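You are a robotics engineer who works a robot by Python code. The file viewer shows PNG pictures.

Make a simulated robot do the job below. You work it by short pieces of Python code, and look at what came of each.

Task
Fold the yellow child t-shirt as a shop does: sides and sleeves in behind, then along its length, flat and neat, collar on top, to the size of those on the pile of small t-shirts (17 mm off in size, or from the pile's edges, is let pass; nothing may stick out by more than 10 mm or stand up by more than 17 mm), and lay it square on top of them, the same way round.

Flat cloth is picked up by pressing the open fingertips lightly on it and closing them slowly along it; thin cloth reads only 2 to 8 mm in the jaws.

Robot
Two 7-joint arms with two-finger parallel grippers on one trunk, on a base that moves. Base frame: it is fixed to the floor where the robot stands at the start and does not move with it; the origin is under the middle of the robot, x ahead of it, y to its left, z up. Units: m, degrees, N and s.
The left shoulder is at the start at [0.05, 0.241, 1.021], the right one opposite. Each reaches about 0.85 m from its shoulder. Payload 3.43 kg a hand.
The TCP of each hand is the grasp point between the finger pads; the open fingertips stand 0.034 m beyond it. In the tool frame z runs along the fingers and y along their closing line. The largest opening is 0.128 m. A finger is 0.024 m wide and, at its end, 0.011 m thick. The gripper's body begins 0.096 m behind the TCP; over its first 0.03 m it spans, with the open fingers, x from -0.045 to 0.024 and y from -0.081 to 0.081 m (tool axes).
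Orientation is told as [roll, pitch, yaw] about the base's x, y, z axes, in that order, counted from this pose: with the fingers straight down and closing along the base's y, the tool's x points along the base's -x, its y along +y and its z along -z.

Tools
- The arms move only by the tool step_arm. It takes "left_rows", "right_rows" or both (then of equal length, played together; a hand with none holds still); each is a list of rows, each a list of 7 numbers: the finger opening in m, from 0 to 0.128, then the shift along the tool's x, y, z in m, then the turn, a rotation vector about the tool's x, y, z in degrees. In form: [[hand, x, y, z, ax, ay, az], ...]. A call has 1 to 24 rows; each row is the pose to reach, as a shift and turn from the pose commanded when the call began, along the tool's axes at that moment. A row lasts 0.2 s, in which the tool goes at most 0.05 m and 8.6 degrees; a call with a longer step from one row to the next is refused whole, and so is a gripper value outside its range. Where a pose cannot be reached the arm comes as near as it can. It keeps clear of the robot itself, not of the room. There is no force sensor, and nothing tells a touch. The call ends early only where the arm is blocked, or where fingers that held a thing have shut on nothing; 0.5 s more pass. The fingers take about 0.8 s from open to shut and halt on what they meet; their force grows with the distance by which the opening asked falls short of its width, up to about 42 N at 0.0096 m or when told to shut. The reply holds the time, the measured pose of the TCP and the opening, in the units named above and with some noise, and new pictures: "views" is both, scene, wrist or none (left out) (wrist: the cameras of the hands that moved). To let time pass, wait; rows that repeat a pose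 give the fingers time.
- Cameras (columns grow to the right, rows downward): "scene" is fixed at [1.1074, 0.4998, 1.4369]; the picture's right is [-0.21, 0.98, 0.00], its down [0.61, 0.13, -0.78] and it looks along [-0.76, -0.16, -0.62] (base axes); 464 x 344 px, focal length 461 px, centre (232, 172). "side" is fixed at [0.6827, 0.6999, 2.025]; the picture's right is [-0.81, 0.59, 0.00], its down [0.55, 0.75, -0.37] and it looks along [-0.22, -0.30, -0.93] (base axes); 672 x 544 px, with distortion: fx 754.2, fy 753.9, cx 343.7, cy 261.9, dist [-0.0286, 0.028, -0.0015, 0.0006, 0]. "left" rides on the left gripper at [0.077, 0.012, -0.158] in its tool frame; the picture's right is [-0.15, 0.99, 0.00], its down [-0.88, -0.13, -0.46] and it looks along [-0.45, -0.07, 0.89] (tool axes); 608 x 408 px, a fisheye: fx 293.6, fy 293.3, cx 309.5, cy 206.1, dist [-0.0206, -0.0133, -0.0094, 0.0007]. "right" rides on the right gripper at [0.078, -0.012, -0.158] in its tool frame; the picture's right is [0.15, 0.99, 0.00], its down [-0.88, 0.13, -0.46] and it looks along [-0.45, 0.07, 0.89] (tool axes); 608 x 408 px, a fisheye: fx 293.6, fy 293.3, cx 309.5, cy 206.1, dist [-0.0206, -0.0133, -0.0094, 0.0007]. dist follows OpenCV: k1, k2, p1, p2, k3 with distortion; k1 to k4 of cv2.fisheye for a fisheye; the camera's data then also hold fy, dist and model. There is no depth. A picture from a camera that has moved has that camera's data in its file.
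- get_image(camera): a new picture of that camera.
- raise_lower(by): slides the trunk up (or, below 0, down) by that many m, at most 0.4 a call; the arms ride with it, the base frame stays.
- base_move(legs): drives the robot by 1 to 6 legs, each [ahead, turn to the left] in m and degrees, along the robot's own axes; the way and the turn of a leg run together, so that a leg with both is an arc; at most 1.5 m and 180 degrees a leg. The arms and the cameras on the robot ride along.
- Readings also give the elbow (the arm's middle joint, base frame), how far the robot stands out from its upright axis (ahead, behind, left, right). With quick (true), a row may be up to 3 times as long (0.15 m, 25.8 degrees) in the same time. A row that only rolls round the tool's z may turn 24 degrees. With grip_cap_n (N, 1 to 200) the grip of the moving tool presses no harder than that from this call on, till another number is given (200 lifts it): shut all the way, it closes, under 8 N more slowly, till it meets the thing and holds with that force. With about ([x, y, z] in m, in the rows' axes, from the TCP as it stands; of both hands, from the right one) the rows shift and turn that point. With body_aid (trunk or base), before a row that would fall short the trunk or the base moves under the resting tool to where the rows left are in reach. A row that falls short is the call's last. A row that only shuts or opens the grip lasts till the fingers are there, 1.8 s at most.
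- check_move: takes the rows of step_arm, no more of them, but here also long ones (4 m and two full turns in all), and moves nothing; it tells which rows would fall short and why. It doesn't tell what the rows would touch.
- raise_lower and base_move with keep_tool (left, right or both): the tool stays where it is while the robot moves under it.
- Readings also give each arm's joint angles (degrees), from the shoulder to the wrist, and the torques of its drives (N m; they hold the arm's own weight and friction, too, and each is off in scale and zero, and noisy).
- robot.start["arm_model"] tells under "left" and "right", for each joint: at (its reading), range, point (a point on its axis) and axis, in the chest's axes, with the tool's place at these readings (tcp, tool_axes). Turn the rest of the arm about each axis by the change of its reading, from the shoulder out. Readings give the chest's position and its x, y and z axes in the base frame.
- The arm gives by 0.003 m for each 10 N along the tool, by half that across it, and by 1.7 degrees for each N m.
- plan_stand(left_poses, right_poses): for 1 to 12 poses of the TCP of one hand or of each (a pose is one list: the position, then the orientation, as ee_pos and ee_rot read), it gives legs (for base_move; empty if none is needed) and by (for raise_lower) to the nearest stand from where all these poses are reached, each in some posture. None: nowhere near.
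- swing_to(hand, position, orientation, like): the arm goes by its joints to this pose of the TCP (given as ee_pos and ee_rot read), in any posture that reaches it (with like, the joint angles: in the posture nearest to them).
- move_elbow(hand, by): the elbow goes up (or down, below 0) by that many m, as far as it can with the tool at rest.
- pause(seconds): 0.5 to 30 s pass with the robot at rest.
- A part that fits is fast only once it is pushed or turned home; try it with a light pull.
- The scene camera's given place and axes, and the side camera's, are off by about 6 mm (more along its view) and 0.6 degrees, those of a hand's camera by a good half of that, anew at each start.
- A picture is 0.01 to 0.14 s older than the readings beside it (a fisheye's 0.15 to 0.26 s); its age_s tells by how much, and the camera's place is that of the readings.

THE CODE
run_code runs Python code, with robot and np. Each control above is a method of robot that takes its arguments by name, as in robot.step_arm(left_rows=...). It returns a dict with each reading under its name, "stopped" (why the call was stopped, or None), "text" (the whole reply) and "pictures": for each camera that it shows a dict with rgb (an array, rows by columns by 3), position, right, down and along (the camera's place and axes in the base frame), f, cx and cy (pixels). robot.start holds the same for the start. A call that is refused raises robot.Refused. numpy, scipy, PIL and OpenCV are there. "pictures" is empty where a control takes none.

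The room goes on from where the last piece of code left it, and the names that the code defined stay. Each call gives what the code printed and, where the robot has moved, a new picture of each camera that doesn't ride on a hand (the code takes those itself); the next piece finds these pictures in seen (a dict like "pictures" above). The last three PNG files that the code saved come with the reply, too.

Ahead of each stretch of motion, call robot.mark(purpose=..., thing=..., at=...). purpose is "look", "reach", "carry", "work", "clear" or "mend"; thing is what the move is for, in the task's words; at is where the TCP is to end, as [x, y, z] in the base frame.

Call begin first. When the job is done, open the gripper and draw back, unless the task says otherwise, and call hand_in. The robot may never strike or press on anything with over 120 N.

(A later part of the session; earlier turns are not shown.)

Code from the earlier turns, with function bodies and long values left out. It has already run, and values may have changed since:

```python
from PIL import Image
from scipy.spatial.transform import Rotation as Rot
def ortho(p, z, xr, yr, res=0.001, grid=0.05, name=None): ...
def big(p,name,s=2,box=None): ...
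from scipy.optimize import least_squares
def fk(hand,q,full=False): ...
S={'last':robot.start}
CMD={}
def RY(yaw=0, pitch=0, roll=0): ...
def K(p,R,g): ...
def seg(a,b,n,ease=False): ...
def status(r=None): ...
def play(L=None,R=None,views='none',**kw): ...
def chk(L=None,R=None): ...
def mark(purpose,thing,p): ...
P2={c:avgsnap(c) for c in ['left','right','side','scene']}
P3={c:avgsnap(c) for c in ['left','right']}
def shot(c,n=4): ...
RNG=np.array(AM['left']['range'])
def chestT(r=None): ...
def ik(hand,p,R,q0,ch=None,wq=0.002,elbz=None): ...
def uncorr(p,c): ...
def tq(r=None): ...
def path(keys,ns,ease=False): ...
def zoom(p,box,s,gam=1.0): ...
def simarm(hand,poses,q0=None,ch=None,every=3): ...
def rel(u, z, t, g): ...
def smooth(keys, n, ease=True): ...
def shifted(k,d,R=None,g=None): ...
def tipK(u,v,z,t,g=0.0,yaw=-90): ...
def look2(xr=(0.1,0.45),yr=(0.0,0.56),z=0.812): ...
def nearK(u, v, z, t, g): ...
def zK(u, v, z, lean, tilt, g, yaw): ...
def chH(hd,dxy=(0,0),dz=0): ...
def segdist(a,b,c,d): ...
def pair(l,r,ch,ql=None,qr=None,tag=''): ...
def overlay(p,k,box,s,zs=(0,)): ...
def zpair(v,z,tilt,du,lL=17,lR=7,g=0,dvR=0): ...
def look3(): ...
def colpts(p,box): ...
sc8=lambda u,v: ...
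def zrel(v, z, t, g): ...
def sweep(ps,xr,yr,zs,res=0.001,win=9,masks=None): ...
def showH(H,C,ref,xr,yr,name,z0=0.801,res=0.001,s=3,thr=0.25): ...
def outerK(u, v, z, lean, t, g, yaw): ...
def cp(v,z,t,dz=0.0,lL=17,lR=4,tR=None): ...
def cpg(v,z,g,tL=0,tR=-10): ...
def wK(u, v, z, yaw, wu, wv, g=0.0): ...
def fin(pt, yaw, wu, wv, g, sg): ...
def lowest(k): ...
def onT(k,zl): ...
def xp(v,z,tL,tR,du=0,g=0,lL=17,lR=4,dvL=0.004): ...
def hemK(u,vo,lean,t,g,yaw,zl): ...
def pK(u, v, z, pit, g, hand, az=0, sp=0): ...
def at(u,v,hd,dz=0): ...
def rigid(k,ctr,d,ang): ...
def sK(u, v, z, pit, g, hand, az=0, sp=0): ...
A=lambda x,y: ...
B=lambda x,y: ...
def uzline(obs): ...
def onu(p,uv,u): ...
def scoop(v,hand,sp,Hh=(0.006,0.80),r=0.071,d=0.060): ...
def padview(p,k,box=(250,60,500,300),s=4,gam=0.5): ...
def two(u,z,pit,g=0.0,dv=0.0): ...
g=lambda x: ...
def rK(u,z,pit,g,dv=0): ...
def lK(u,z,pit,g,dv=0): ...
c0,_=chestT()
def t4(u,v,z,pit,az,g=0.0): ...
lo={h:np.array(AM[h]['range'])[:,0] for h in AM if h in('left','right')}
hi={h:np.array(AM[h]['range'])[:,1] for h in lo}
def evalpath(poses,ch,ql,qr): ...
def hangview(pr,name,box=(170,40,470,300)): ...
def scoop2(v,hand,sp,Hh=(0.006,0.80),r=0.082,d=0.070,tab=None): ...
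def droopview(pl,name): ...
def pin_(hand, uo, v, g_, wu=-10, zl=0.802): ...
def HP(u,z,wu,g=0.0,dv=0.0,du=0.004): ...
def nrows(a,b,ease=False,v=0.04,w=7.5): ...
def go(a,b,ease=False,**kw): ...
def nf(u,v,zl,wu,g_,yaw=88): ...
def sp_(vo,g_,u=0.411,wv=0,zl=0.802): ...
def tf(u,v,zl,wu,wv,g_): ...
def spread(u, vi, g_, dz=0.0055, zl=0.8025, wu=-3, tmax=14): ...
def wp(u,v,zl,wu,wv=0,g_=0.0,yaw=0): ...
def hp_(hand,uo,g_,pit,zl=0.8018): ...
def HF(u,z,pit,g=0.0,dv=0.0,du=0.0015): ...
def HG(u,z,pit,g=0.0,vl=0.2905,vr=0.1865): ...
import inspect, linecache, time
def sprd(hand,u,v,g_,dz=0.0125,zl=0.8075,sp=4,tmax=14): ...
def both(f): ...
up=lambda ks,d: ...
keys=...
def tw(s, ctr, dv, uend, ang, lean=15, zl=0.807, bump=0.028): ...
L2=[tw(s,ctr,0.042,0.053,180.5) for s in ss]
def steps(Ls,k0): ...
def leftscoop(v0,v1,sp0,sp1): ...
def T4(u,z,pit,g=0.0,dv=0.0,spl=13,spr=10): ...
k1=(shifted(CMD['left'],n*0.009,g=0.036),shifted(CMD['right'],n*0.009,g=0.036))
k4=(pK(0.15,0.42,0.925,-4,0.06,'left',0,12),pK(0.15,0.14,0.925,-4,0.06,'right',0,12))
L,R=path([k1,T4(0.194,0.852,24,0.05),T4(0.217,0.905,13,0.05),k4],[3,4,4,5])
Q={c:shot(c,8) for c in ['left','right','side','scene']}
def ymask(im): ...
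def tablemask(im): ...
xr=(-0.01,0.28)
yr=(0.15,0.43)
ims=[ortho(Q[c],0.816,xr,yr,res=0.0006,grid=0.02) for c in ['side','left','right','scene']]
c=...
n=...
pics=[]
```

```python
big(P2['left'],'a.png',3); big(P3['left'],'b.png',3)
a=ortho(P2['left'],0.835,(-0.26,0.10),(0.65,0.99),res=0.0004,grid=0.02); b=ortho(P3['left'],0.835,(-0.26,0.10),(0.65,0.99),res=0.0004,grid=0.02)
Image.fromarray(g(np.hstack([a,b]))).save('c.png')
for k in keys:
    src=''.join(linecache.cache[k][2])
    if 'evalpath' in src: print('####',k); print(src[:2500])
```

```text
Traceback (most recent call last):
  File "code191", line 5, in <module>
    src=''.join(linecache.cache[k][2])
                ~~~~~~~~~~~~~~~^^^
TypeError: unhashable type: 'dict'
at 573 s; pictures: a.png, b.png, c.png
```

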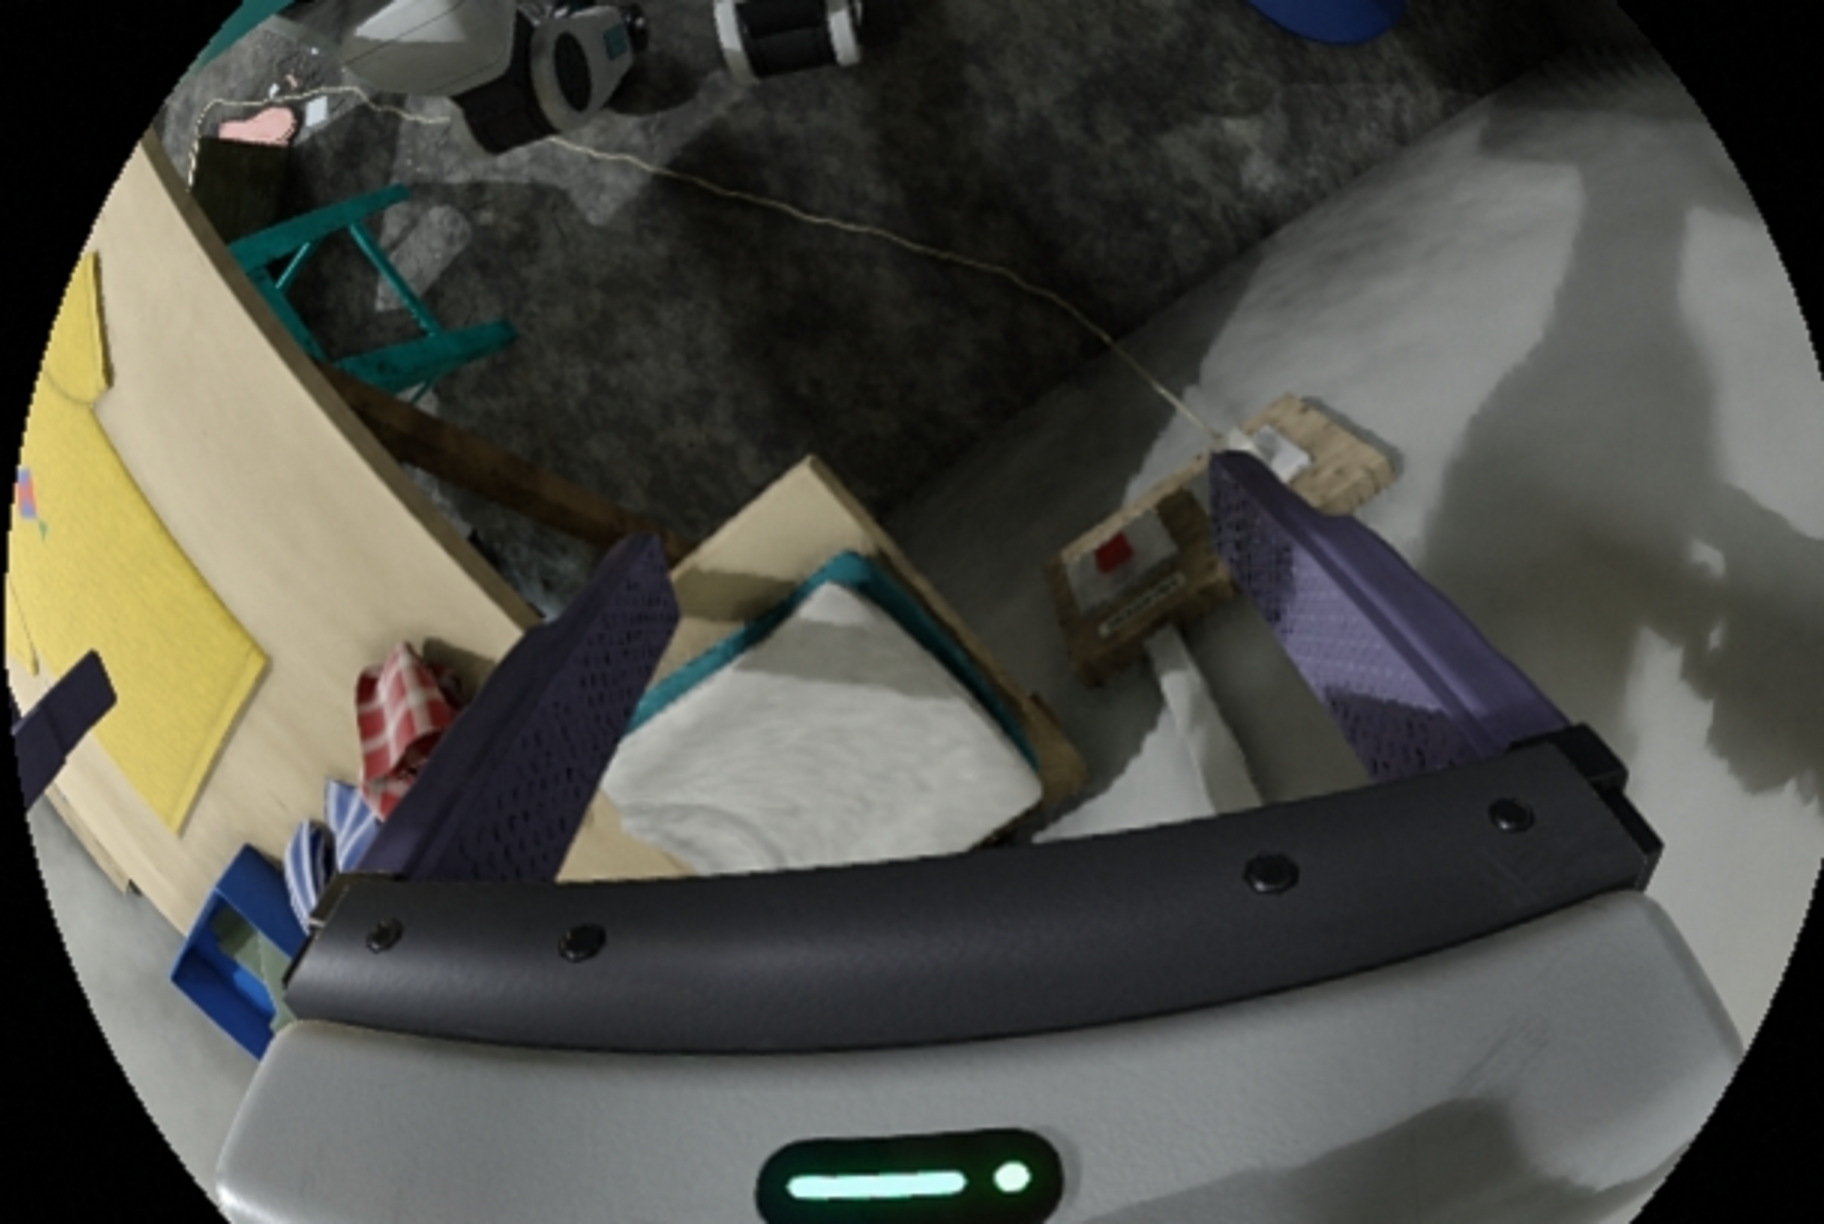

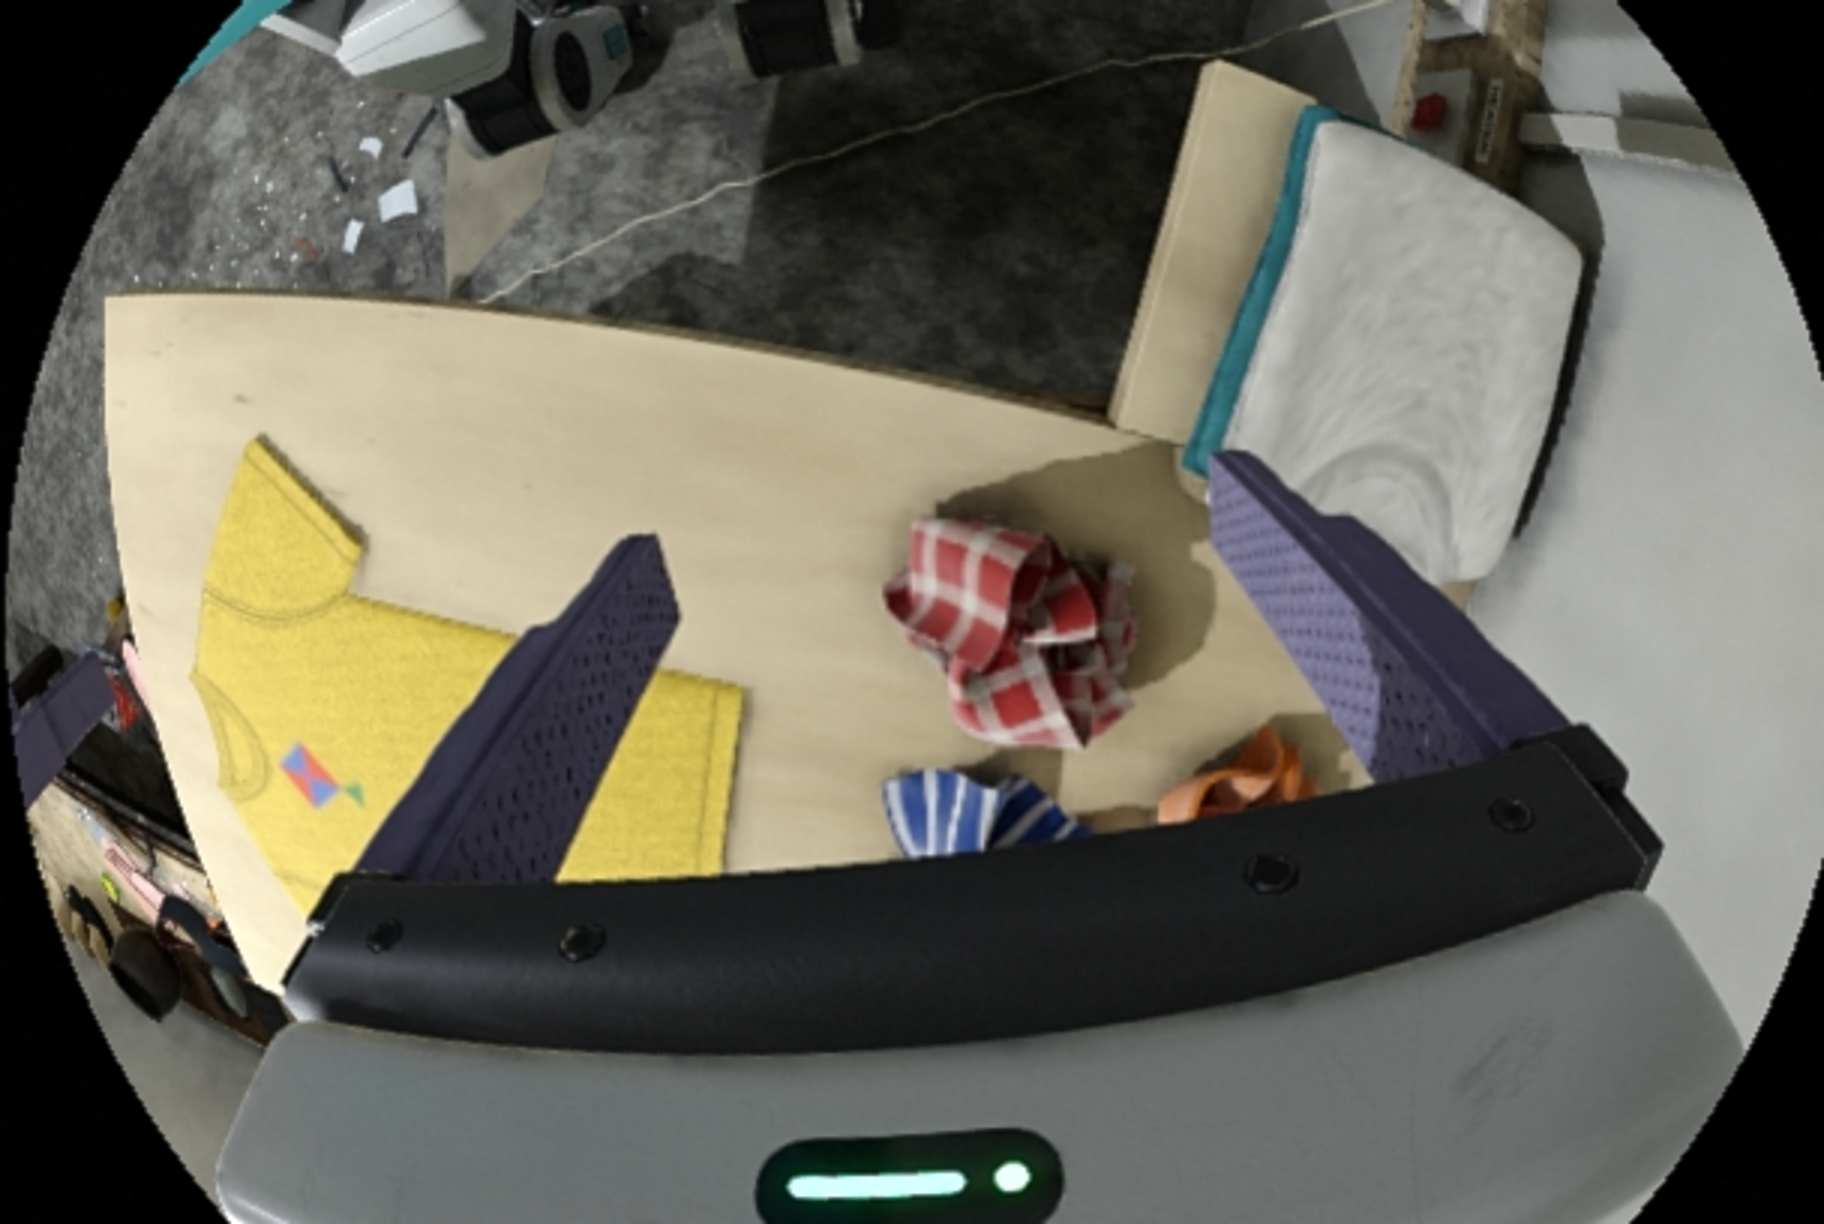

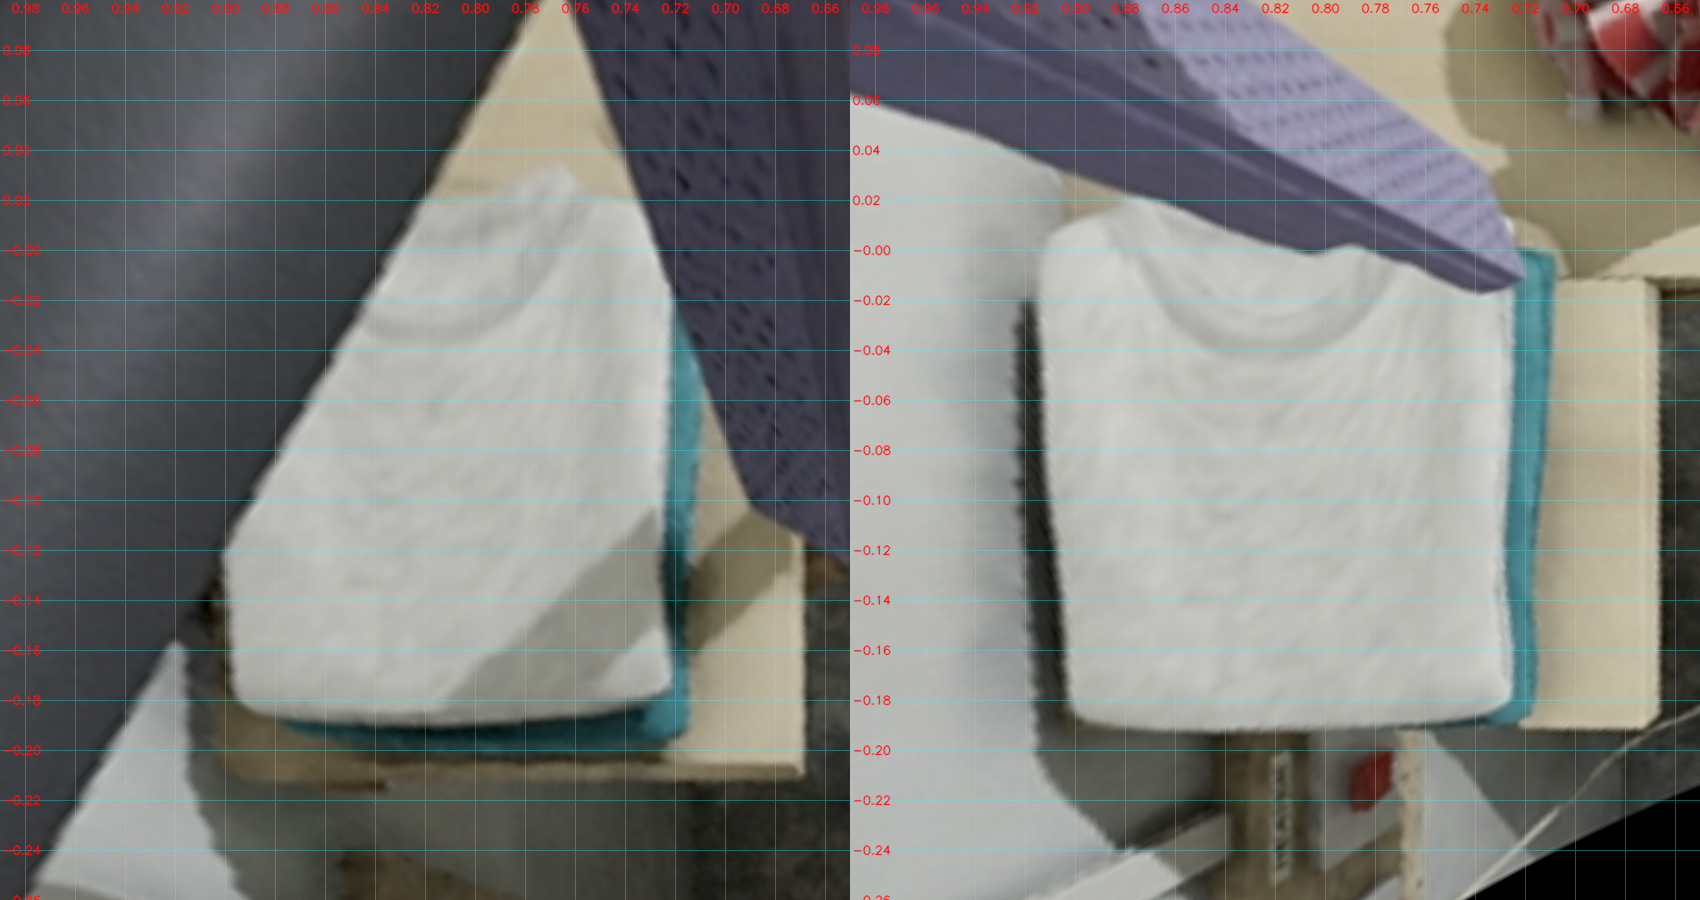

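```python
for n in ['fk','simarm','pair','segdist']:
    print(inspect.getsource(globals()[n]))
print(RNG, lo, hi, c0, chestT())
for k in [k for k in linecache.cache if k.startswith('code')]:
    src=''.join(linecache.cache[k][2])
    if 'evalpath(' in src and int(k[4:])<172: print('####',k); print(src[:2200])
print(S['last']['text'])
```

```text
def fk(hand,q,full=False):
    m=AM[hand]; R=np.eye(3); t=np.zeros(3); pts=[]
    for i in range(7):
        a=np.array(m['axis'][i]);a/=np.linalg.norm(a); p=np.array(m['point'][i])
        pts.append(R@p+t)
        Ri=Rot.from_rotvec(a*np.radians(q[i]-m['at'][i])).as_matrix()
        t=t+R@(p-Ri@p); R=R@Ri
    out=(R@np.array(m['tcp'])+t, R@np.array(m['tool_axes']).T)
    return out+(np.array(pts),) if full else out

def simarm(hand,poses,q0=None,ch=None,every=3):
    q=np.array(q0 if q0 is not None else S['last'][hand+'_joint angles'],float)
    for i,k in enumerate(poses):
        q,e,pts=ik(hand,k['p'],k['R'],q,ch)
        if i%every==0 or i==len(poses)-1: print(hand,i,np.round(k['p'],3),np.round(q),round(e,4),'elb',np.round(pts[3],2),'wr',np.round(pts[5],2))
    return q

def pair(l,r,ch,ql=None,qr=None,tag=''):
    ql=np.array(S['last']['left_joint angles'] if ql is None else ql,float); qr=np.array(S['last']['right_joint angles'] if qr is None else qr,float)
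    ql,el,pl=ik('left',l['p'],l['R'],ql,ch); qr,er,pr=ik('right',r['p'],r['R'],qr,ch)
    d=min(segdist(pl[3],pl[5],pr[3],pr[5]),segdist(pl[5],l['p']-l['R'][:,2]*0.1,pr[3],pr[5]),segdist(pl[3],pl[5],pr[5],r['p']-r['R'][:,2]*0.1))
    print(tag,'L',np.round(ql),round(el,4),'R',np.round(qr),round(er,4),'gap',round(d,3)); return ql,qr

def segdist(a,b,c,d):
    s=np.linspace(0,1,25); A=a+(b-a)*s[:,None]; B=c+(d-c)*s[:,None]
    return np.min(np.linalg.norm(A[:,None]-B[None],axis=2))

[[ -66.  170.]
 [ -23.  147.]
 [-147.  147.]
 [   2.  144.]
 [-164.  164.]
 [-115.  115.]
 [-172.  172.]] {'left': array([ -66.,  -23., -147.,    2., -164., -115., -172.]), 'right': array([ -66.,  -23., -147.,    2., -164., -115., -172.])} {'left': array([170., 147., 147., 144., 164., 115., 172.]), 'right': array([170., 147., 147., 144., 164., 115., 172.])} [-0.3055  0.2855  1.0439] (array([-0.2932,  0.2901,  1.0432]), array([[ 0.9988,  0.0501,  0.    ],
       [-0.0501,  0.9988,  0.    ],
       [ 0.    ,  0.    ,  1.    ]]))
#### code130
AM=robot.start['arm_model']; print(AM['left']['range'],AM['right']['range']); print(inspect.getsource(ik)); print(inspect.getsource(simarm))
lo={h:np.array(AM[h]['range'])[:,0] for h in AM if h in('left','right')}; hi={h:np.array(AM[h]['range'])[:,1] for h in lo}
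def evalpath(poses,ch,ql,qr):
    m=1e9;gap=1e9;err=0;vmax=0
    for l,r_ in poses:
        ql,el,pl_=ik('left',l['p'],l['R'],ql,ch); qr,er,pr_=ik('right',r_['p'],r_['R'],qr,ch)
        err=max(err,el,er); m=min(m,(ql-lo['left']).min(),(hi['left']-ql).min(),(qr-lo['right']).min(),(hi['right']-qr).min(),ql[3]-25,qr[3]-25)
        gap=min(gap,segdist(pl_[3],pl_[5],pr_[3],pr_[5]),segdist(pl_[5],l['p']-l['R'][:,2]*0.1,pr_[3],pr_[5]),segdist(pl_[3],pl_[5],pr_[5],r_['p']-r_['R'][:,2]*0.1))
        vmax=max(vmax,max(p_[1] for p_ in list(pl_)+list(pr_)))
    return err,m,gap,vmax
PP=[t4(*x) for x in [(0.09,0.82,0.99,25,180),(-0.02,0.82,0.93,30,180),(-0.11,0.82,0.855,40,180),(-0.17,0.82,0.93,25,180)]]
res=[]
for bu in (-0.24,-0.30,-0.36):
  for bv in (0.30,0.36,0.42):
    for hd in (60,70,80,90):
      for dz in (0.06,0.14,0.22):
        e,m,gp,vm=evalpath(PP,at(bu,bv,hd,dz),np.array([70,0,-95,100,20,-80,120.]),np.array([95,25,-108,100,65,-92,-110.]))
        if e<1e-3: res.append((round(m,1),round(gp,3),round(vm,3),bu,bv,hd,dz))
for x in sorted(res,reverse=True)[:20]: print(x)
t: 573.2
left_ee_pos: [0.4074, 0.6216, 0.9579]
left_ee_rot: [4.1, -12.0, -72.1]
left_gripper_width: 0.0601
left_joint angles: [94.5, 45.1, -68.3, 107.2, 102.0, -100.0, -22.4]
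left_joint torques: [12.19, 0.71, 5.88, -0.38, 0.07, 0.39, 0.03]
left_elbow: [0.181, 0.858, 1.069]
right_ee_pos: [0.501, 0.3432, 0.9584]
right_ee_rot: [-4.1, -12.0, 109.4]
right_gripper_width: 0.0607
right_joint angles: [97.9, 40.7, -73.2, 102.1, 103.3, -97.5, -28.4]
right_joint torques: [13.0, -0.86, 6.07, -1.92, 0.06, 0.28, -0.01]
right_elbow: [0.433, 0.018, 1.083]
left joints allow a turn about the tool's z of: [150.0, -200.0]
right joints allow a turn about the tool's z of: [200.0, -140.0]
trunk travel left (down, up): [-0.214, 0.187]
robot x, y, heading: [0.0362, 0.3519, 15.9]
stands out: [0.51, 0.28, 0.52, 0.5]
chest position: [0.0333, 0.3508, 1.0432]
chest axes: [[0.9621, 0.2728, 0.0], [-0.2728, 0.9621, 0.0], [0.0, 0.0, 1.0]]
at 573 s; pictures: none, as the robot has not moved
```

```python
SPL,SPR,XL,XR=-18,36,0.052,-0.030
def ik2(hand,p,R,q0,ch):
    c,A=ch; pc=A.T@(np.array(p)-c); Rc=A.T@R
    def f(q):
        pp,RR=fk(hand,q)
        pen=np.maximum(0,18-np.minimum(q-RNG[:,0],RNG[:,1]-q))
        return np.concatenate([(pp-pc)*100,Rot.from_matrix(RR@Rc.T).as_rotvec()*30,0.0015*(q-q0),0.004*pen])
    s=least_squares(f,np.clip(q0,RNG[:,0]+1,RNG[:,1]-1),bounds=(RNG[:,0],RNG[:,1]),xtol=1e-4,ftol=1e-4)
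    pp,RR,pts=fk(hand,s.x,True)
    return s.x,np.linalg.norm(pp-pc)+0.1*Rot.from_matrix(RR@Rc.T).magnitude(),pts@A.T+c
def ev(poses,ch,ql,qr,verbose=False):
    m=1e9;gap=1e9;err=0;vmax=0
    for l,r_ in poses:
        ql,el,pl_=ik2('left',l['p'],l['R'],ql,ch); qr,er,pr_=ik2('right',r_['p'],r_['R'],qr,ch)
        err=max(err,el,er); m=min(m,(ql-RNG[:,0]).min(),(RNG[:,1]-ql).min(),(qr-RNG[:,0]).min(),(RNG[:,1]-qr).min(),ql[3]-20,qr[3]-20)
        gp=min(segdist(pl_[3],pl_[5],pr_[3],pr_[5]),segdist(pl_[5],l['p']-l['R'][:,2]*0.1,pr_[3],pr_[5]),segdist(pl_[3],pl_[5],pr_[5],r_['p']-r_['R'][:,2]*0.1)); gap=min(gap,gp)
        vmax=max(vmax,pl_[3][1])
        if verbose: print('L',np.round(ql),'e',np.round(pl_[3],2),'R',np.round(qr),'e',np.round(pr_[3],2),round(max(el,er),4),round(gp,3))
        if err>0.01 and not verbose: break
    return err,m,gap,vmax
PP=[t4(u_,0.82,z_,p_,0) for u_,z_,p_ in [(0.02,1.0,-25),(-0.02,0.965,-38),(-0.07,0.91,-55),(-0.11,0.858,-68),(-0.20,0.885,-62)]]
t0=time.time(); res=[]
for bu in (-0.40,-0.47,-0.54):
  for bv in (0.32,0.40,0.48):
    for hd in (10,25,40):
      for dz in (0.05,0.17):
        e,m,gp,vm=ev(PP,at(bu,bv,hd,dz),np.array([90,20,-70,80,90,-80,-20.]),np.array([90,20,-70,80,90,-80,-20.]))
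        if e<2e-3: res.append((round(float(m),1),round(float(gp),3),round(float(vm),3),bu,bv,hd,dz))
print(time.time()-t0)
for x in sorted(res,reverse=True)[:30]: print(x)
```

```text
11.309872150421143
(15.0, 0.15, 0.893, -0.54, 0.4, 40, 0.17)
(11.9, 0.15, 0.98, -0.54, 0.48, 40, 0.17)
(10.5, 0.15, 1.015, -0.54, 0.48, 25, 0.17)
(10.2, 0.15, 0.909, -0.47, 0.4, 40, 0.17)
(8.7, 0.15, 0.937, -0.54, 0.4, 25, 0.17)
(7.1, 0.15, 0.985, -0.47, 0.48, 40, 0.17)
(3.6, 0.15, 0.993, -0.4, 0.48, 40, 0.17)
(3.3, 0.15, 0.919, -0.4, 0.4, 40, 0.17)
(3.2, 0.15, 0.944, -0.54, 0.4, 25, 0.05)
(3.1, 0.15, 1.031, -0.54, 0.48, 10, 0.17)
(2.9, 0.15, 1.017, -0.47, 0.48, 25, 0.17)
(2.2, 0.15, 0.943, -0.47, 0.4, 25, 0.17)
(0.9, 0.15, 0.829, -0.47, 0.32, 40, 0.17)
(0.4, 0.15, 0.844, -0.47, 0.32, 40, 0.05)
(0.0, 0.15, 0.999, -0.54, 0.48, 40, 0.05)
(0.0, 0.15, 0.922, -0.47, 0.4, 40, 0.05)
(-3.5, 0.15, 0.915, -0.54, 0.4, 40, 0.05)
at 573 s; pictures: none, as the robot has not moved
```

```python
t0=time.time(); res=[]
for bu in (-0.36,-0.42,-0.48,-0.54):
  for bv in (0.28,0.33,0.38,0.43):
    for hd in (45,55,65,75):
      for dz in (0.06,0.17):
        e,m,gp,vm=ev(PP,at(bu,bv,hd,dz),np.array([90,20,-70,80,90,-80,-20.]),np.array([90,20,-70,80,90,-80,-20.]))
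        if e<2e-3: res.append((round(float(m),1),round(float(gp),3),round(float(vm),3),bu,bv,hd,dz))
print(time.time()-t0)
for x in sorted([x for x in res if x[2]<0.9],reverse=True)[:30]: print(x)
for x in sorted([x for x in res if x[2]<0.86],reverse=True)[:2]:
    print(x); ev(PP,at(*x[3:]),np.array([90,20,-70,80,90,-80,-20.]),np.array([90,20,-70,80,90,-80,-20.]),True)
```

```text
22.14726185798645
(9.9, 0.15, 0.871, -0.48, 0.38, 45, 0.17)
(8.0, 0.15, 0.821, -0.48, 0.33, 45, 0.17)
(7.1, 0.149, 0.838, -0.48, 0.33, 45, 0.06)
(6.5, 0.15, 0.881, -0.42, 0.38, 45, 0.17)
(6.4, 0.15, 0.798, -0.42, 0.33, 55, 0.17)
(4.8, 0.15, 0.881, -0.48, 0.43, 55, 0.17)
(4.0, 0.15, 0.887, -0.48, 0.38, 45, 0.06)
(3.1, 0.15, 0.813, -0.42, 0.33, 55, 0.06)
(2.2, 0.149, 0.746, -0.42, 0.28, 55, 0.17)
(1.9, 0.148, 0.723, -0.36, 0.28, 65, 0.17)
(1.6, 0.15, 0.877, -0.42, 0.43, 65, 0.06)
(1.6, 0.15, 0.832, -0.48, 0.38, 55, 0.17)
(1.5, 0.15, 0.863, -0.42, 0.38, 55, 0.06)
(0.6, 0.15, 0.895, -0.42, 0.43, 55, 0.17)
(0.1, 0.15, 0.834, -0.42, 0.33, 45, 0.17)
(0.0, 0.15, 0.892, -0.42, 0.38, 45, 0.06)
(0.0, 0.15, 0.863, -0.36, 0.38, 55, 0.17)
(0.0, 0.15, 0.855, -0.42, 0.43, 65, 0.17)
(0.0, 0.15, 0.846, -0.42, 0.38, 55, 0.17)
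(0.0, 0.15, 0.841, -0.42, 0.33, 45, 0.06)
(0.0, 0.15, 0.814, -0.36, 0.33, 55, 0.17)
(0.0, 0.15, 0.805, -0.42, 0.38, 65, 0.17)
(0.0, 0.15, 0.782, -0.36, 0.38, 75, 0.17)
(0.0, 0.15, 0.775, -0.36, 0.33, 65, 0.17)
(0.0, 0.149, 0.798, -0.36, 0.38, 75, 0.06)
(0.0, 0.149, 0.779, -0.36, 0.33, 65, 0.06)
(0.0, 0.148, 0.77, -0.48, 0.28, 45, 0.17)
(0.0, 0.142, 0.729, -0.36, 0.28, 65, 0.06)
(-11.1, 0.139, 0.761, -0.42, 0.28, 55, 0.06)
(8.0, 0.15, 0.821, -0.48, 0.33, 45, 0.17)
L [ 92.   1. -89.  42.  73. -67. -87.] e [-0.39  0.75  1.22] R [ 80.  20. -78.  84.  47. -68.  13.] e [-0.    0.34  1.17] 0.0 0.15
L [ 84.  22. -88.  75.  56. -56. -66.] e [-0.48  0.81  1.18] R [ 76.  15. -87.  90.  28. -75.  24.] e [-0.02  0.36  1.14] 0.0 0.15
L [ 62.  38. -80.  93.  25. -40. -48.] e [-0.58  0.82  1.1 ] R [  70.    4. -100.   86.    8.  -85.   33.] e [-0.07  0.4   1.11] 0.0 0.15
L [ 33.  40. -59.  93.  -4. -22. -40.] e [-0.64  0.77  1.01] R [  61.   -8. -110.   72.   -6.  -90.   36.] e [-0.13  0.42  1.06] 0.0 0.15
L [ 33.  58. -61. 111.   6. -28. -41.] e [-0.72  0.79  1.07] R [  57.  -15. -103.   76.   -6.  -98.   31.] e [-0.17  0.44  1.05] 0.0 0.15
(7.1, 0.149, 0.838, -0.48, 0.33, 45, 0.06)
L [101.  -4. -84.  31.  77. -76. -95.] e [-0.37  0.72  1.17] R [ 93.  19. -76.  81.  59. -75.   9.] e [-0.    0.35  1.12] 0.0 0.149
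L [ 93.  22. -83.  75.  65. -65. -72.] e [-0.47  0.81  1.12] R [ 90.  15. -85.  92.  42. -80.  21.] e [-0.02  0.37  1.11] 0.0 0.15
L [ 75.  41. -79. 100.  40. -49. -53.] e [-0.58  0.84  1.04] R [ 86.   5. -98.  95.  23. -90.  32.] e [-0.05  0.41  1.08] 0.0 0.15
L [ 51.  48. -68. 107.  11. -33. -39.] e [-0.65  0.81  0.97] R [  79.   -6. -110.   88.   11.  -97.   36.] e [-0.1   0.44  1.04] 0.0 0.15
L [ 55.  66. -70. 122.  25. -36. -44.] e [-0.73  0.82  1.03] R [  79.  -16. -103.   88.   16. -105.   35.] e [-0.14  0.47  1.04] 0.0 0.15
at 573 s; pictures: none, as the robot has not moved
```

```python
SPL,SPR,XL,XR=-17,34,0.055,-0.026
def arc(b,d,t):
    u,v,h=b
    if abs(t)<1e-6: return (u+d*np.cos(np.radians(h)),v+d*np.sin(np.radians(h)),h)
    ch_=2*d/np.radians(t)*np.sin(np.radians(t)/2); a=np.radians(h+t/2)
    return (u+ch_*np.cos(a),v+ch_*np.sin(a),h+t)
b0=(-0.2901,0.2902,-2.8)
def graspposes(vc):
    pin=shifted(L2[-1],[0,vc-0.282,0]); vr=vc+XR; vl=vc+XL
    rr=[pK(-0.085,vr-0.13,0.82,-32,0.128,'right',0,SPR-6),pK(-0.08,vr-0.05,0.775,-68,0.128,'right',0,SPR),sK(-0.085,vr,0.70,-98,0.128,'right',0,SPR),sK(0.05,vr,0.727,-102,0.128,'right',0,SPR),pK(-0.013,vr,0.813,-91,0.02,'right',0,SPR)]
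    ll=[pK(-0.045,vl+0.09,0.885,-25,0.128,'left',0,-8),pK(-0.06,vl+0.09,0.79,-62,0.128,'left',0,-14),sK(-0.06,vl+0.07,0.722,-98,0.128,'left',0,SPL),sK(0.014,vl,0.742,-100,0.118,'left',0,SPL),pK(-0.013,vl,0.813,-91,0.02,'left',0,SPL)]
    lift=[t4(u_,vc,z_,p_,0) for u_,z_,p_ in [(-0.014,0.84,-78),(-0.014,0.89,-52),(-0.014,0.935,-30),(-0.02,0.99,-20)]]
    return [(pin,k) for k in rr]+[(k,rr[-1]) for k in ll]+lift
res=[]; t0=time.time()
for vc in (0.34,0.39,0.44):
  for d in (-0.19,-0.23,-0.27):
    for t in (10,20,30,40):
        b=arc(b0,d,t)
        e,m,gp,vm=ev(graspposes(vc),at(b[0],b[1],b[2],0),np.array([91,6,-85,66,75,-87,63.]),np.array([102,60,-72,120,110,-92,-33.]))
        if e<2e-3: res.append((round(float(m),1),round(float(gp),3),vc,d,t,np.round(b,3).tolist()))
print(time.time()-t0)
for x in sorted(res,reverse=True)[:16]: print(x)
x=sorted(res,reverse=True)[0]; ev(graspposes(x[2]),at(*x[5],0),np.array([91,6,-85,66,75,-87,63.]),np.array([102,60,-72,120,110,-92,-33.]),True)
```

```text
5.570557355880737
(10.6, 0.145, 0.44, -0.27, 10, [-0.56, 0.28, 7.2])
(5.8, 0.145, 0.44, -0.27, 20, [-0.557, 0.257, 17.2])
(3.6, 0.145, 0.39, -0.27, 10, [-0.56, 0.28, 7.2])
(2.4, 0.145, 0.44, -0.23, 10, [-0.52, 0.281, 7.2])
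(2.0, 0.145, 0.39, -0.27, 20, [-0.557, 0.257, 17.2])
(0.2, 0.145, 0.34, -0.27, 20, [-0.557, 0.257, 17.2])
L [ 90.  16. -84.  67.  77. -84.  44.] e [-0.25  0.63  1.04] R [ 75.  48. -79. 131.  53. -67.  -5.] e [-0.24 -0.14  0.99] 0.0 0.296
L [ 90.  16. -84.  67.  77. -84.  44.] e [-0.25  0.63  1.04] R [ 53.  35. -94. 126. -20. -65.   6.] e [-0.25 -0.08  0.88] 0.0 0.335
L [ 90.  16. -84.  67.  77. -84.  44.] e [-0.25  0.63  1.04] R [  47.   20. -108.  102.  -62.  -73.   16.] e [-0.26 -0.01  0.84] 0.0 0.371
L [ 90.  16. -84.  67.  77. -84.  44.] e [-0.25  0.63  1.04] R [  57.   19. -103.   85.  -61.  -59.   29.] e [-0.22 -0.    0.88] 0.0 0.325
L [ 90.  16. -84.  67.  77. -84.  44.] e [-0.25  0.63  1.04] R [  60.   23. -102.  105.  -42.  -64.   15.] e [-0.22 -0.03  0.89] 0.0 0.296
L [101.  49. -89. 108.  75. -88. -37.] e [-0.35  0.77  1.09] R [  60.   23. -102.  105.  -42.  -64.   15.] e [-0.22 -0.03  0.89] 0.0 0.38
L [  74.   56. -103.  133.    1.  -83.    4.] e [-0.39  0.79  0.99] R [  60.   23. -102.  105.  -42.  -64.   15.] e [-0.22 -0.03  0.89] 0.0 0.264
L [  53.   43. -111.  114.  -52. -101.   27.] e [-0.38  0.74  0.89] R [  60.   23. -102.  105.  -42.  -64.   15.] e [-0.22 -0.03  0.89] 0.0 0.242
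L [  55.   27. -105.  100.  -46.  -97.   24.] e [-0.33  0.68  0.88] R [  60.   23. -102.  105.  -42.  -64.   15.] e [-0.22 -0.03  0.89] 0.0 0.145
L [  57.   32. -101.  112.  -37.  -98.   14.] e [-0.33  0.7   0.89] R [  60.   23. -102.  105.  -42.  -64.   15.] e [-0.22 -0.03  0.89] 0.0 0.146
L [ 62.  34. -93. 122. -17. -99.   1.] e [-0.32  0.71  0.92] R [ 67.  25. -98. 114. -18. -64.   9.] e [-0.2  -0.03  0.93] 0.0 0.146
L [  81.   32.  -79.  120.   31. -104.  -14.] e [-0.29  0.7   1.  ] R [ 82.  26. -84. 115.  32. -63.  -1.] e [-0.18 -0.04  1.  ] 0.0 0.146
L [ 100.   26.  -81.   99.   66. -104.  -26.] e [-0.28  0.68  1.09] R [ 87.  23. -71. 100.  68. -70. -15.] e [-0.18 -0.02  1.04] 0.0 0.146
L [ 114.   21.  -90.   83.   85. -104.  -36.] e [-0.28  0.65  1.17] R [ 93.  18. -65.  88.  83. -78. -20.] e [-0.17  0.    1.07] 0.0 0.146
at 573 s; pictures: none, as the robot has not moved
```

```python
res=[]; t0=time.time()
for vc in (0.44,0.47):
  for d in (-0.25,-0.28,-0.31):
    for t in (0,6,12):
      for dz in (0.0,):
        b=arc(b0,d,t)
        e,m,gp,vm=ev(graspposes(vc)[:-1],at(b[0],b[1],b[2],dz),np.array([91,6,-85,66,75,-87,63.]),np.array([102,60,-72,120,110,-92,-33.]))
        if e<2e-3: res.append((round(float(m),1),round(float(gp),3),round(float(vm),3),vc,d,t,np.round(b,3).tolist()))
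for x in sorted(res,reverse=True)[:18]: print(x)
def fingerpts(k):
    pts=[]
    for sg in(-1,1):
        for dd in np.arange(0,0.131,0.01):
            th=0.011 if dd<0.045 else 0.017
            for sx in(-1,1):
                for t_ in(0,th): pts.append(k['p']+k['R']@[sx*0.012,sg*(k['g']/2+t_),0.034-dd])
    for sx in(-0.045,0.024):
        for y_ in np.linspace(-0.081,0.081,9):
            for z_ in(-0.096,-0.126): pts.append(k['p']+k['R']@[sx,y_,z_])
    return np.array(pts)
def boxd(P,lo_,hi_):
    d=np.maximum(np.maximum(np.array(lo_)-P,P-np.array(hi_)),0); return np.linalg.norm(d,axis=1).min()
def tabled(k):
    P=fingerpts(k); return min(boxd(P,(0.008,0,0.778),(0.8,0.93,0.801)),boxd(P,(0.069,0,0.736),(0.1,0.93,0.78)),boxd(P,(-0.194,0.683,0.778),(0.01,0.93,0.801)))
for sp in (10,34):
    ks=[sK(0.056,0.42,0.727,-102,0.128,'right',0,sp)]+scoop2(0.42,'right',sp)+[sK(-0.009,0.42,0.803,-91,0.046,'right',0,sp),pK(-0.011,0.42,0.813,-91,0.01,'right',0,sp)]
    print(sp,[round(float(tabled(k)),4) for k in ks])
```

```text
(13.9, 0.145, 0.793, 0.47, -0.31, 12, [-0.599, 0.273, 9.2])
(12.9, 0.145, 0.778, 0.44, -0.31, 12, [-0.599, 0.273, 9.2])
(12.5, 0.145, 0.806, 0.47, -0.31, 6, [-0.6, 0.289, 3.2])
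(12.5, 0.145, 0.801, 0.47, -0.28, 12, [-0.569, 0.275, 9.2])
(12.1, 0.145, 0.787, 0.44, -0.28, 12, [-0.569, 0.275, 9.2])
(11.5, 0.145, 0.79, 0.44, -0.31, 6, [-0.6, 0.289, 3.2])
(10.1, 0.145, 0.814, 0.47, -0.28, 6, [-0.57, 0.289, 3.2])
(9.8, 0.145, 0.817, 0.47, -0.31, 0, [-0.6, 0.305, -2.8])
(9.4, 0.145, 0.809, 0.47, -0.25, 12, [-0.539, 0.276, 9.2])
(8.3, 0.145, 0.797, 0.44, -0.28, 6, [-0.57, 0.289, 3.2])
(7.9, 0.145, 0.794, 0.44, -0.25, 12, [-0.539, 0.276, 9.2])
(7.4, 0.145, 0.799, 0.44, -0.31, 0, [-0.6, 0.305, -2.8])
(5.4, 0.145, 0.823, 0.47, -0.28, 0, [-0.57, 0.304, -2.8])
(4.7, 0.145, 0.82, 0.47, -0.25, 6, [-0.54, 0.289, 3.2])
(1.8, 0.145, 0.802, 0.44, -0.25, 6, [-0.54, 0.289, 3.2])
(1.0, 0.145, 0.803, 0.44, -0.28, 0, [-0.57, 0.304, -2.8])
(0.1, 0.145, 0.827, 0.47, -0.25, 0, [-0.54, 0.302, -2.8])
10 [0.0139, 0.0137, 0.0256, 0.0302, 0.0222, 0.0125, 0.0056, 0.0092, 0.0116, 0.0147, 0.0166]
34 [0.01, 0.0092, 0.021, 0.0292, 0.0213, 0.0117, 0.002, 0.0046, 0.007, 0.0101, 0.012]
at 573 s; pictures: none, as the robot has not moved
```

```python
def tw2(s,ctr,vend,uend,ang,lean=15,zl=0.807,bump=0.032,g_=0.122):
    sm=lambda x:(lambda y:y*y*(3-2*y))(np.clip(x,0,1))
    du=bump*sm(s/0.25)+(uend-ctr[0]-bump)*sm((s-0.6)/0.4)
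    a=ang*np.clip(s/0.88,0,1)
    R0=RY(-180+a); ax=R0[:,1]; sgn=np.sign(RY(0)[1,1])
    Rl=Rot.from_rotvec(ax*sgn*np.radians(-lean*sm((s-0.65)/0.35))).as_matrix()@R0
    return onT(K(np.array([ctr[0]+du,ctr[1]+(vend-ctr[1])*sm((s-0.15)/0.85),0.81])-Rl[:,2]*0.034,Rl,g_),zl)
ctr=(0.106,0.287); VC=0.46
kp=tw2(0,ctr,VC+0.002,0.053,181)
kw=shifted(kp,[0,0.045,0.075])
L=go(CMD['left'],kw,True,w=8.0)+seg(kw,shifted(kp,[0,0.003,0.035]),2)+seg(shifted(kp,[0,0.003,0.035]),kp,4,True)
dr=onT(pK(0.064,0.209,0.81,-3,0.014,'right',0,8),0.8085)
kr=pK(0.05,0.12,0.93,-12,0.128,'right',0,20)
R=seg(CMD['right'],shifted(dr,[0,-0.004,0.05]),4)+seg(shifted(dr,[0,-0.004,0.05]),dr,3,True)+[dr]+seg(dr,shifted(dr,[0,-0.004,0.04]),2)+seg(shifted(dr,[0,-0.004,0.04]),kr,5,True)
R+=[kr]*(len(L)-len(R))
N=32
ss=[0.7*(i/N)+0.3*(0.5-0.5*np.cos(np.pi*i/N)) for i in range(1,N+1)]
L2=[tw2(s,ctr,VC+0.002,0.053,181) for s in ss]
print(len(L),len(R),steps(L,CMD['left']),steps(L2,kp),steps(R,CMD['right']))
print('hand gap',[round(float(np.linalg.norm(fingerpts(a)[:,None]-fingerpts(b)[None],axis=2).min()),3) for a,b in zip(L,R)])
# sweep of the package's corners
cs=np.array([[0.25,0.387],[0.245,0.19],[0.04,0.19],[0.055,0.387]])-np.array(ctr); mx=[]
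for s,k in zip(ss,L2):
    a=np.radians(181*min(s/0.88,1)); Rz=np.array([[np.cos(a),-np.sin(a)],[np.sin(a),np.cos(a)]]); P=cs@Rz.T+(k['p']+k['R'][:,2]*0.034)[:2]; mx.append((round(float(P[:,1].max()),3),round(float(P[:,0].min()),3)))
print(mx)
c=chk(L,R); c2=chk(L+L2,R+[kr]*len(L2))
```

```text
20 20 (np.float64(0.028999999999999988), np.float64(8.24647361624998)) (np.float64(0.013941067400502752), np.float64(7.52334131812225)) (np.float64(0.03148382306389407), np.float64(3.815111861071933))
hand gap [0.219, 0.192, 0.166, 0.139, 0.121, 0.107, 0.096, 0.079, 0.059, 0.043, 0.051, 0.067, 0.093, 0.11, 0.102, 0.081, 0.079, 0.077, 0.076, 0.076]
[(0.398, 0.048), (0.41, 0.042), (0.421, 0.038), (0.431, 0.034), (0.44, 0.033), (0.448, 0.031), (0.456, 0.031), (0.463, 0.03), (0.469, 0.028), (0.474, 0.026), (0.478, 0.026), (0.48, 0.027), (0.48, 0.031), (0.478, 0.036), (0.488, 0.025), (0.509, 0.008), (0.527, -0.006), (0.542, -0.018), (0.555, -0.027), (0.564, -0.036), (0.57, -0.045), (0.573, -0.054), (0.573, -0.062), (0.571, -0.067), (0.566, -0.071), (0.559, -0.073), (0.55, -0.072), (0.554, -0.076), (0.557, -0.082), (0.559, -0.086), (0.56, -0.088), (0.56, -0.089)]
every row is in reach
every row is in reach
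at 573 s; pictures: scene, side
```

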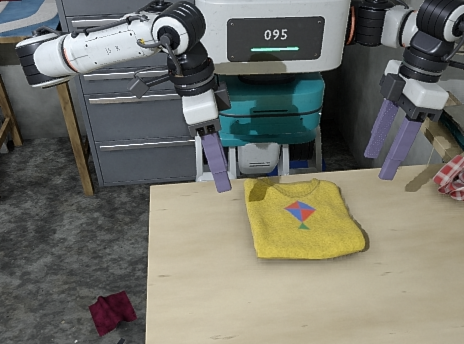

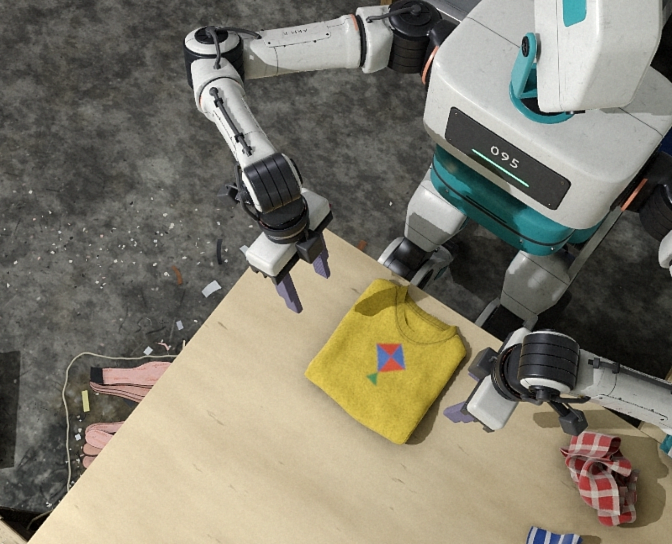

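```python
q=simarm('left',L+L2,every=4)
print(fk('left',q,True)[2]@chestT()[1].T+chestT()[0])
```

```text
left 0 [0.146 0.423 0.956] [  94.   44.  -68.  107.  102. -100.  -26.] 0.0 elb [0.01 0.72 1.07] wr [0.13 0.47 1.19]
left 4 [0.134 0.397 0.945] [  93.   38.  -69.  106.  102. -102.  -46.] 0.0 elb [0.03 0.69 1.07] wr [0.13 0.43 1.18]
left 8 [0.119 0.362 0.93 ] [  93.   30.  -71.  105.  100. -105.  -71.] 0.0 elb [0.05 0.65 1.06] wr [0.12 0.38 1.16]
left 12 [0.108 0.336 0.918] [  93.   24.  -73.  105.   98. -107.  -91.] 0.0 elb [0.06 0.62 1.06] wr [0.11 0.34 1.15]
left 16 [0.106 0.289 0.869] [  89.   16.  -78.  101.   91. -102.  -92.] 0.0 elb [0.07 0.58 1.04] wr [0.11 0.29 1.11]
left 20 [0.107 0.287 0.841] [  86.   16.  -80.  102.   88. -100.  -88.] 0.0 elb [0.07 0.58 1.03] wr [0.11 0.29 1.08]
left 24 [0.122 0.287 0.841] [  86.   16.  -80.   98.   88. -100.  -69.] 0.0 elb [0.07 0.58 1.03] wr [0.12 0.29 1.08]
left 28 [0.138 0.294 0.841] [  86.   17.  -79.   96.   87. -100.  -47.] 0.0 elb [0.07 0.58 1.03] wr [0.14 0.29 1.08]
left 32 [0.138 0.321 0.841] [  85.   21.  -78.   99.   87. -100.  -19.] 0.0 elb [0.07 0.61 1.02] wr [0.14 0.32 1.08]
left 36 [0.138 0.363 0.841] [  85.   29.  -77.  104.   88. -101.    8.] 0.0 elb [0.06 0.65 1.02] wr [0.14 0.36 1.08]
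left 40 [0.129 0.406 0.841] [  83.   37.  -76.  110.   88. -101.   35.] 0.0 elb [0.03 0.69 1.02] wr [0.13 0.41 1.08]
left 44 [0.088 0.441 0.842] [ 82.  48. -74. 128.  85. -99.  68.] 0.0 elb [-0.    0.74  1.02] wr [0.06 0.45 1.08]
left 48 [0.052 0.458 0.843] [  81.   53.  -74.  141.   81. -100.   89.] 0.0 elb [-0.02  0.75  1.02] wr [-0.    0.46  1.07]
left 51 [0.044 0.462 0.843] [  81.   54.  -74.  144.   79. -100.   91.] 0.0002 elb [-0.02  0.76  1.02] wr [-0.02  0.46  1.07]
[[-0.2344  0.4642  1.0432]
 [-0.2312  0.5285  1.0432]
 [-0.1731  0.6007  1.0351]
 [-0.022   0.7569  1.0192]
 [-0.0067  0.6616  1.0369]
 [-0.0166  0.4607  1.071 ]
 [-0.0024  0.461   1.0178]]
at 573 s; pictures: none, as the robot has not moved
```

```python
L2=[tw2(s,ctr,VC+0.002,0.053,181,lean=9) for s in ss]
c2=chk(L+L2,R+[kr]*len(L2))
if 'every row is in reach' in c2['text']:
    mark('work','folded yellow t-shirt: press the shoulder corner flat',dr['p'])
    r=play(L,R); tq(); pre=shot('side')
    mark('carry','folded yellow t-shirt: turn it on the table to match the pile',L2[-1]['p'])
    r=play(L2[:18]); status(r)
    ps=shot('scene');pd=shot('side');pl=shot('left');pr=shot('right')
    a=ortho(pd,0.825,(-0.06,0.30),(0.22,0.64),res=0.00045); b=ortho(pl,0.825,(-0.06,0.30),(0.22,0.64),res=0.00045)
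    Image.fromarray(g(np.hstack([a,b]))).save('a.png'); big(ps,'b.png',6,(240,130,464,300))
```

```text
every row is in reach
tq [11.23, 1.13, 4.83, 0.73, -0.18, 0.42, 0.12] [7.93, -0.63, 4.93, -2.29, -0.07, 0.59, 0.01]
left T [0.138  0.3731 0.8434] err [ 0.  -0.7  2.4] rpy [  0.1  -0.5 -62.3] w 0.1221 q [93.7, 31.9, -87.3, 105.6, 94.0, -93.1, 14.5] elb [0.0486 0.6613 1.059 ]
right T [0.0431 0.1079 0.9611] err [-0.3 -0.5 -0.2] rpy [-12.6 -19.7  94.2] w 0.128 q [96.5, 63.1, -65.4, 131.2, 109.7, -87.4, -22.5] elb [-0.1143 -0.2284  1.066 ]
t 581.5 base T [-0.2901  0.2902] -2.8 chest z 1.0404 out [0.5, 0.28, 0.44, 0.57] stopped None
at 582 s; pictures: scene, side, a.png, b.png
```

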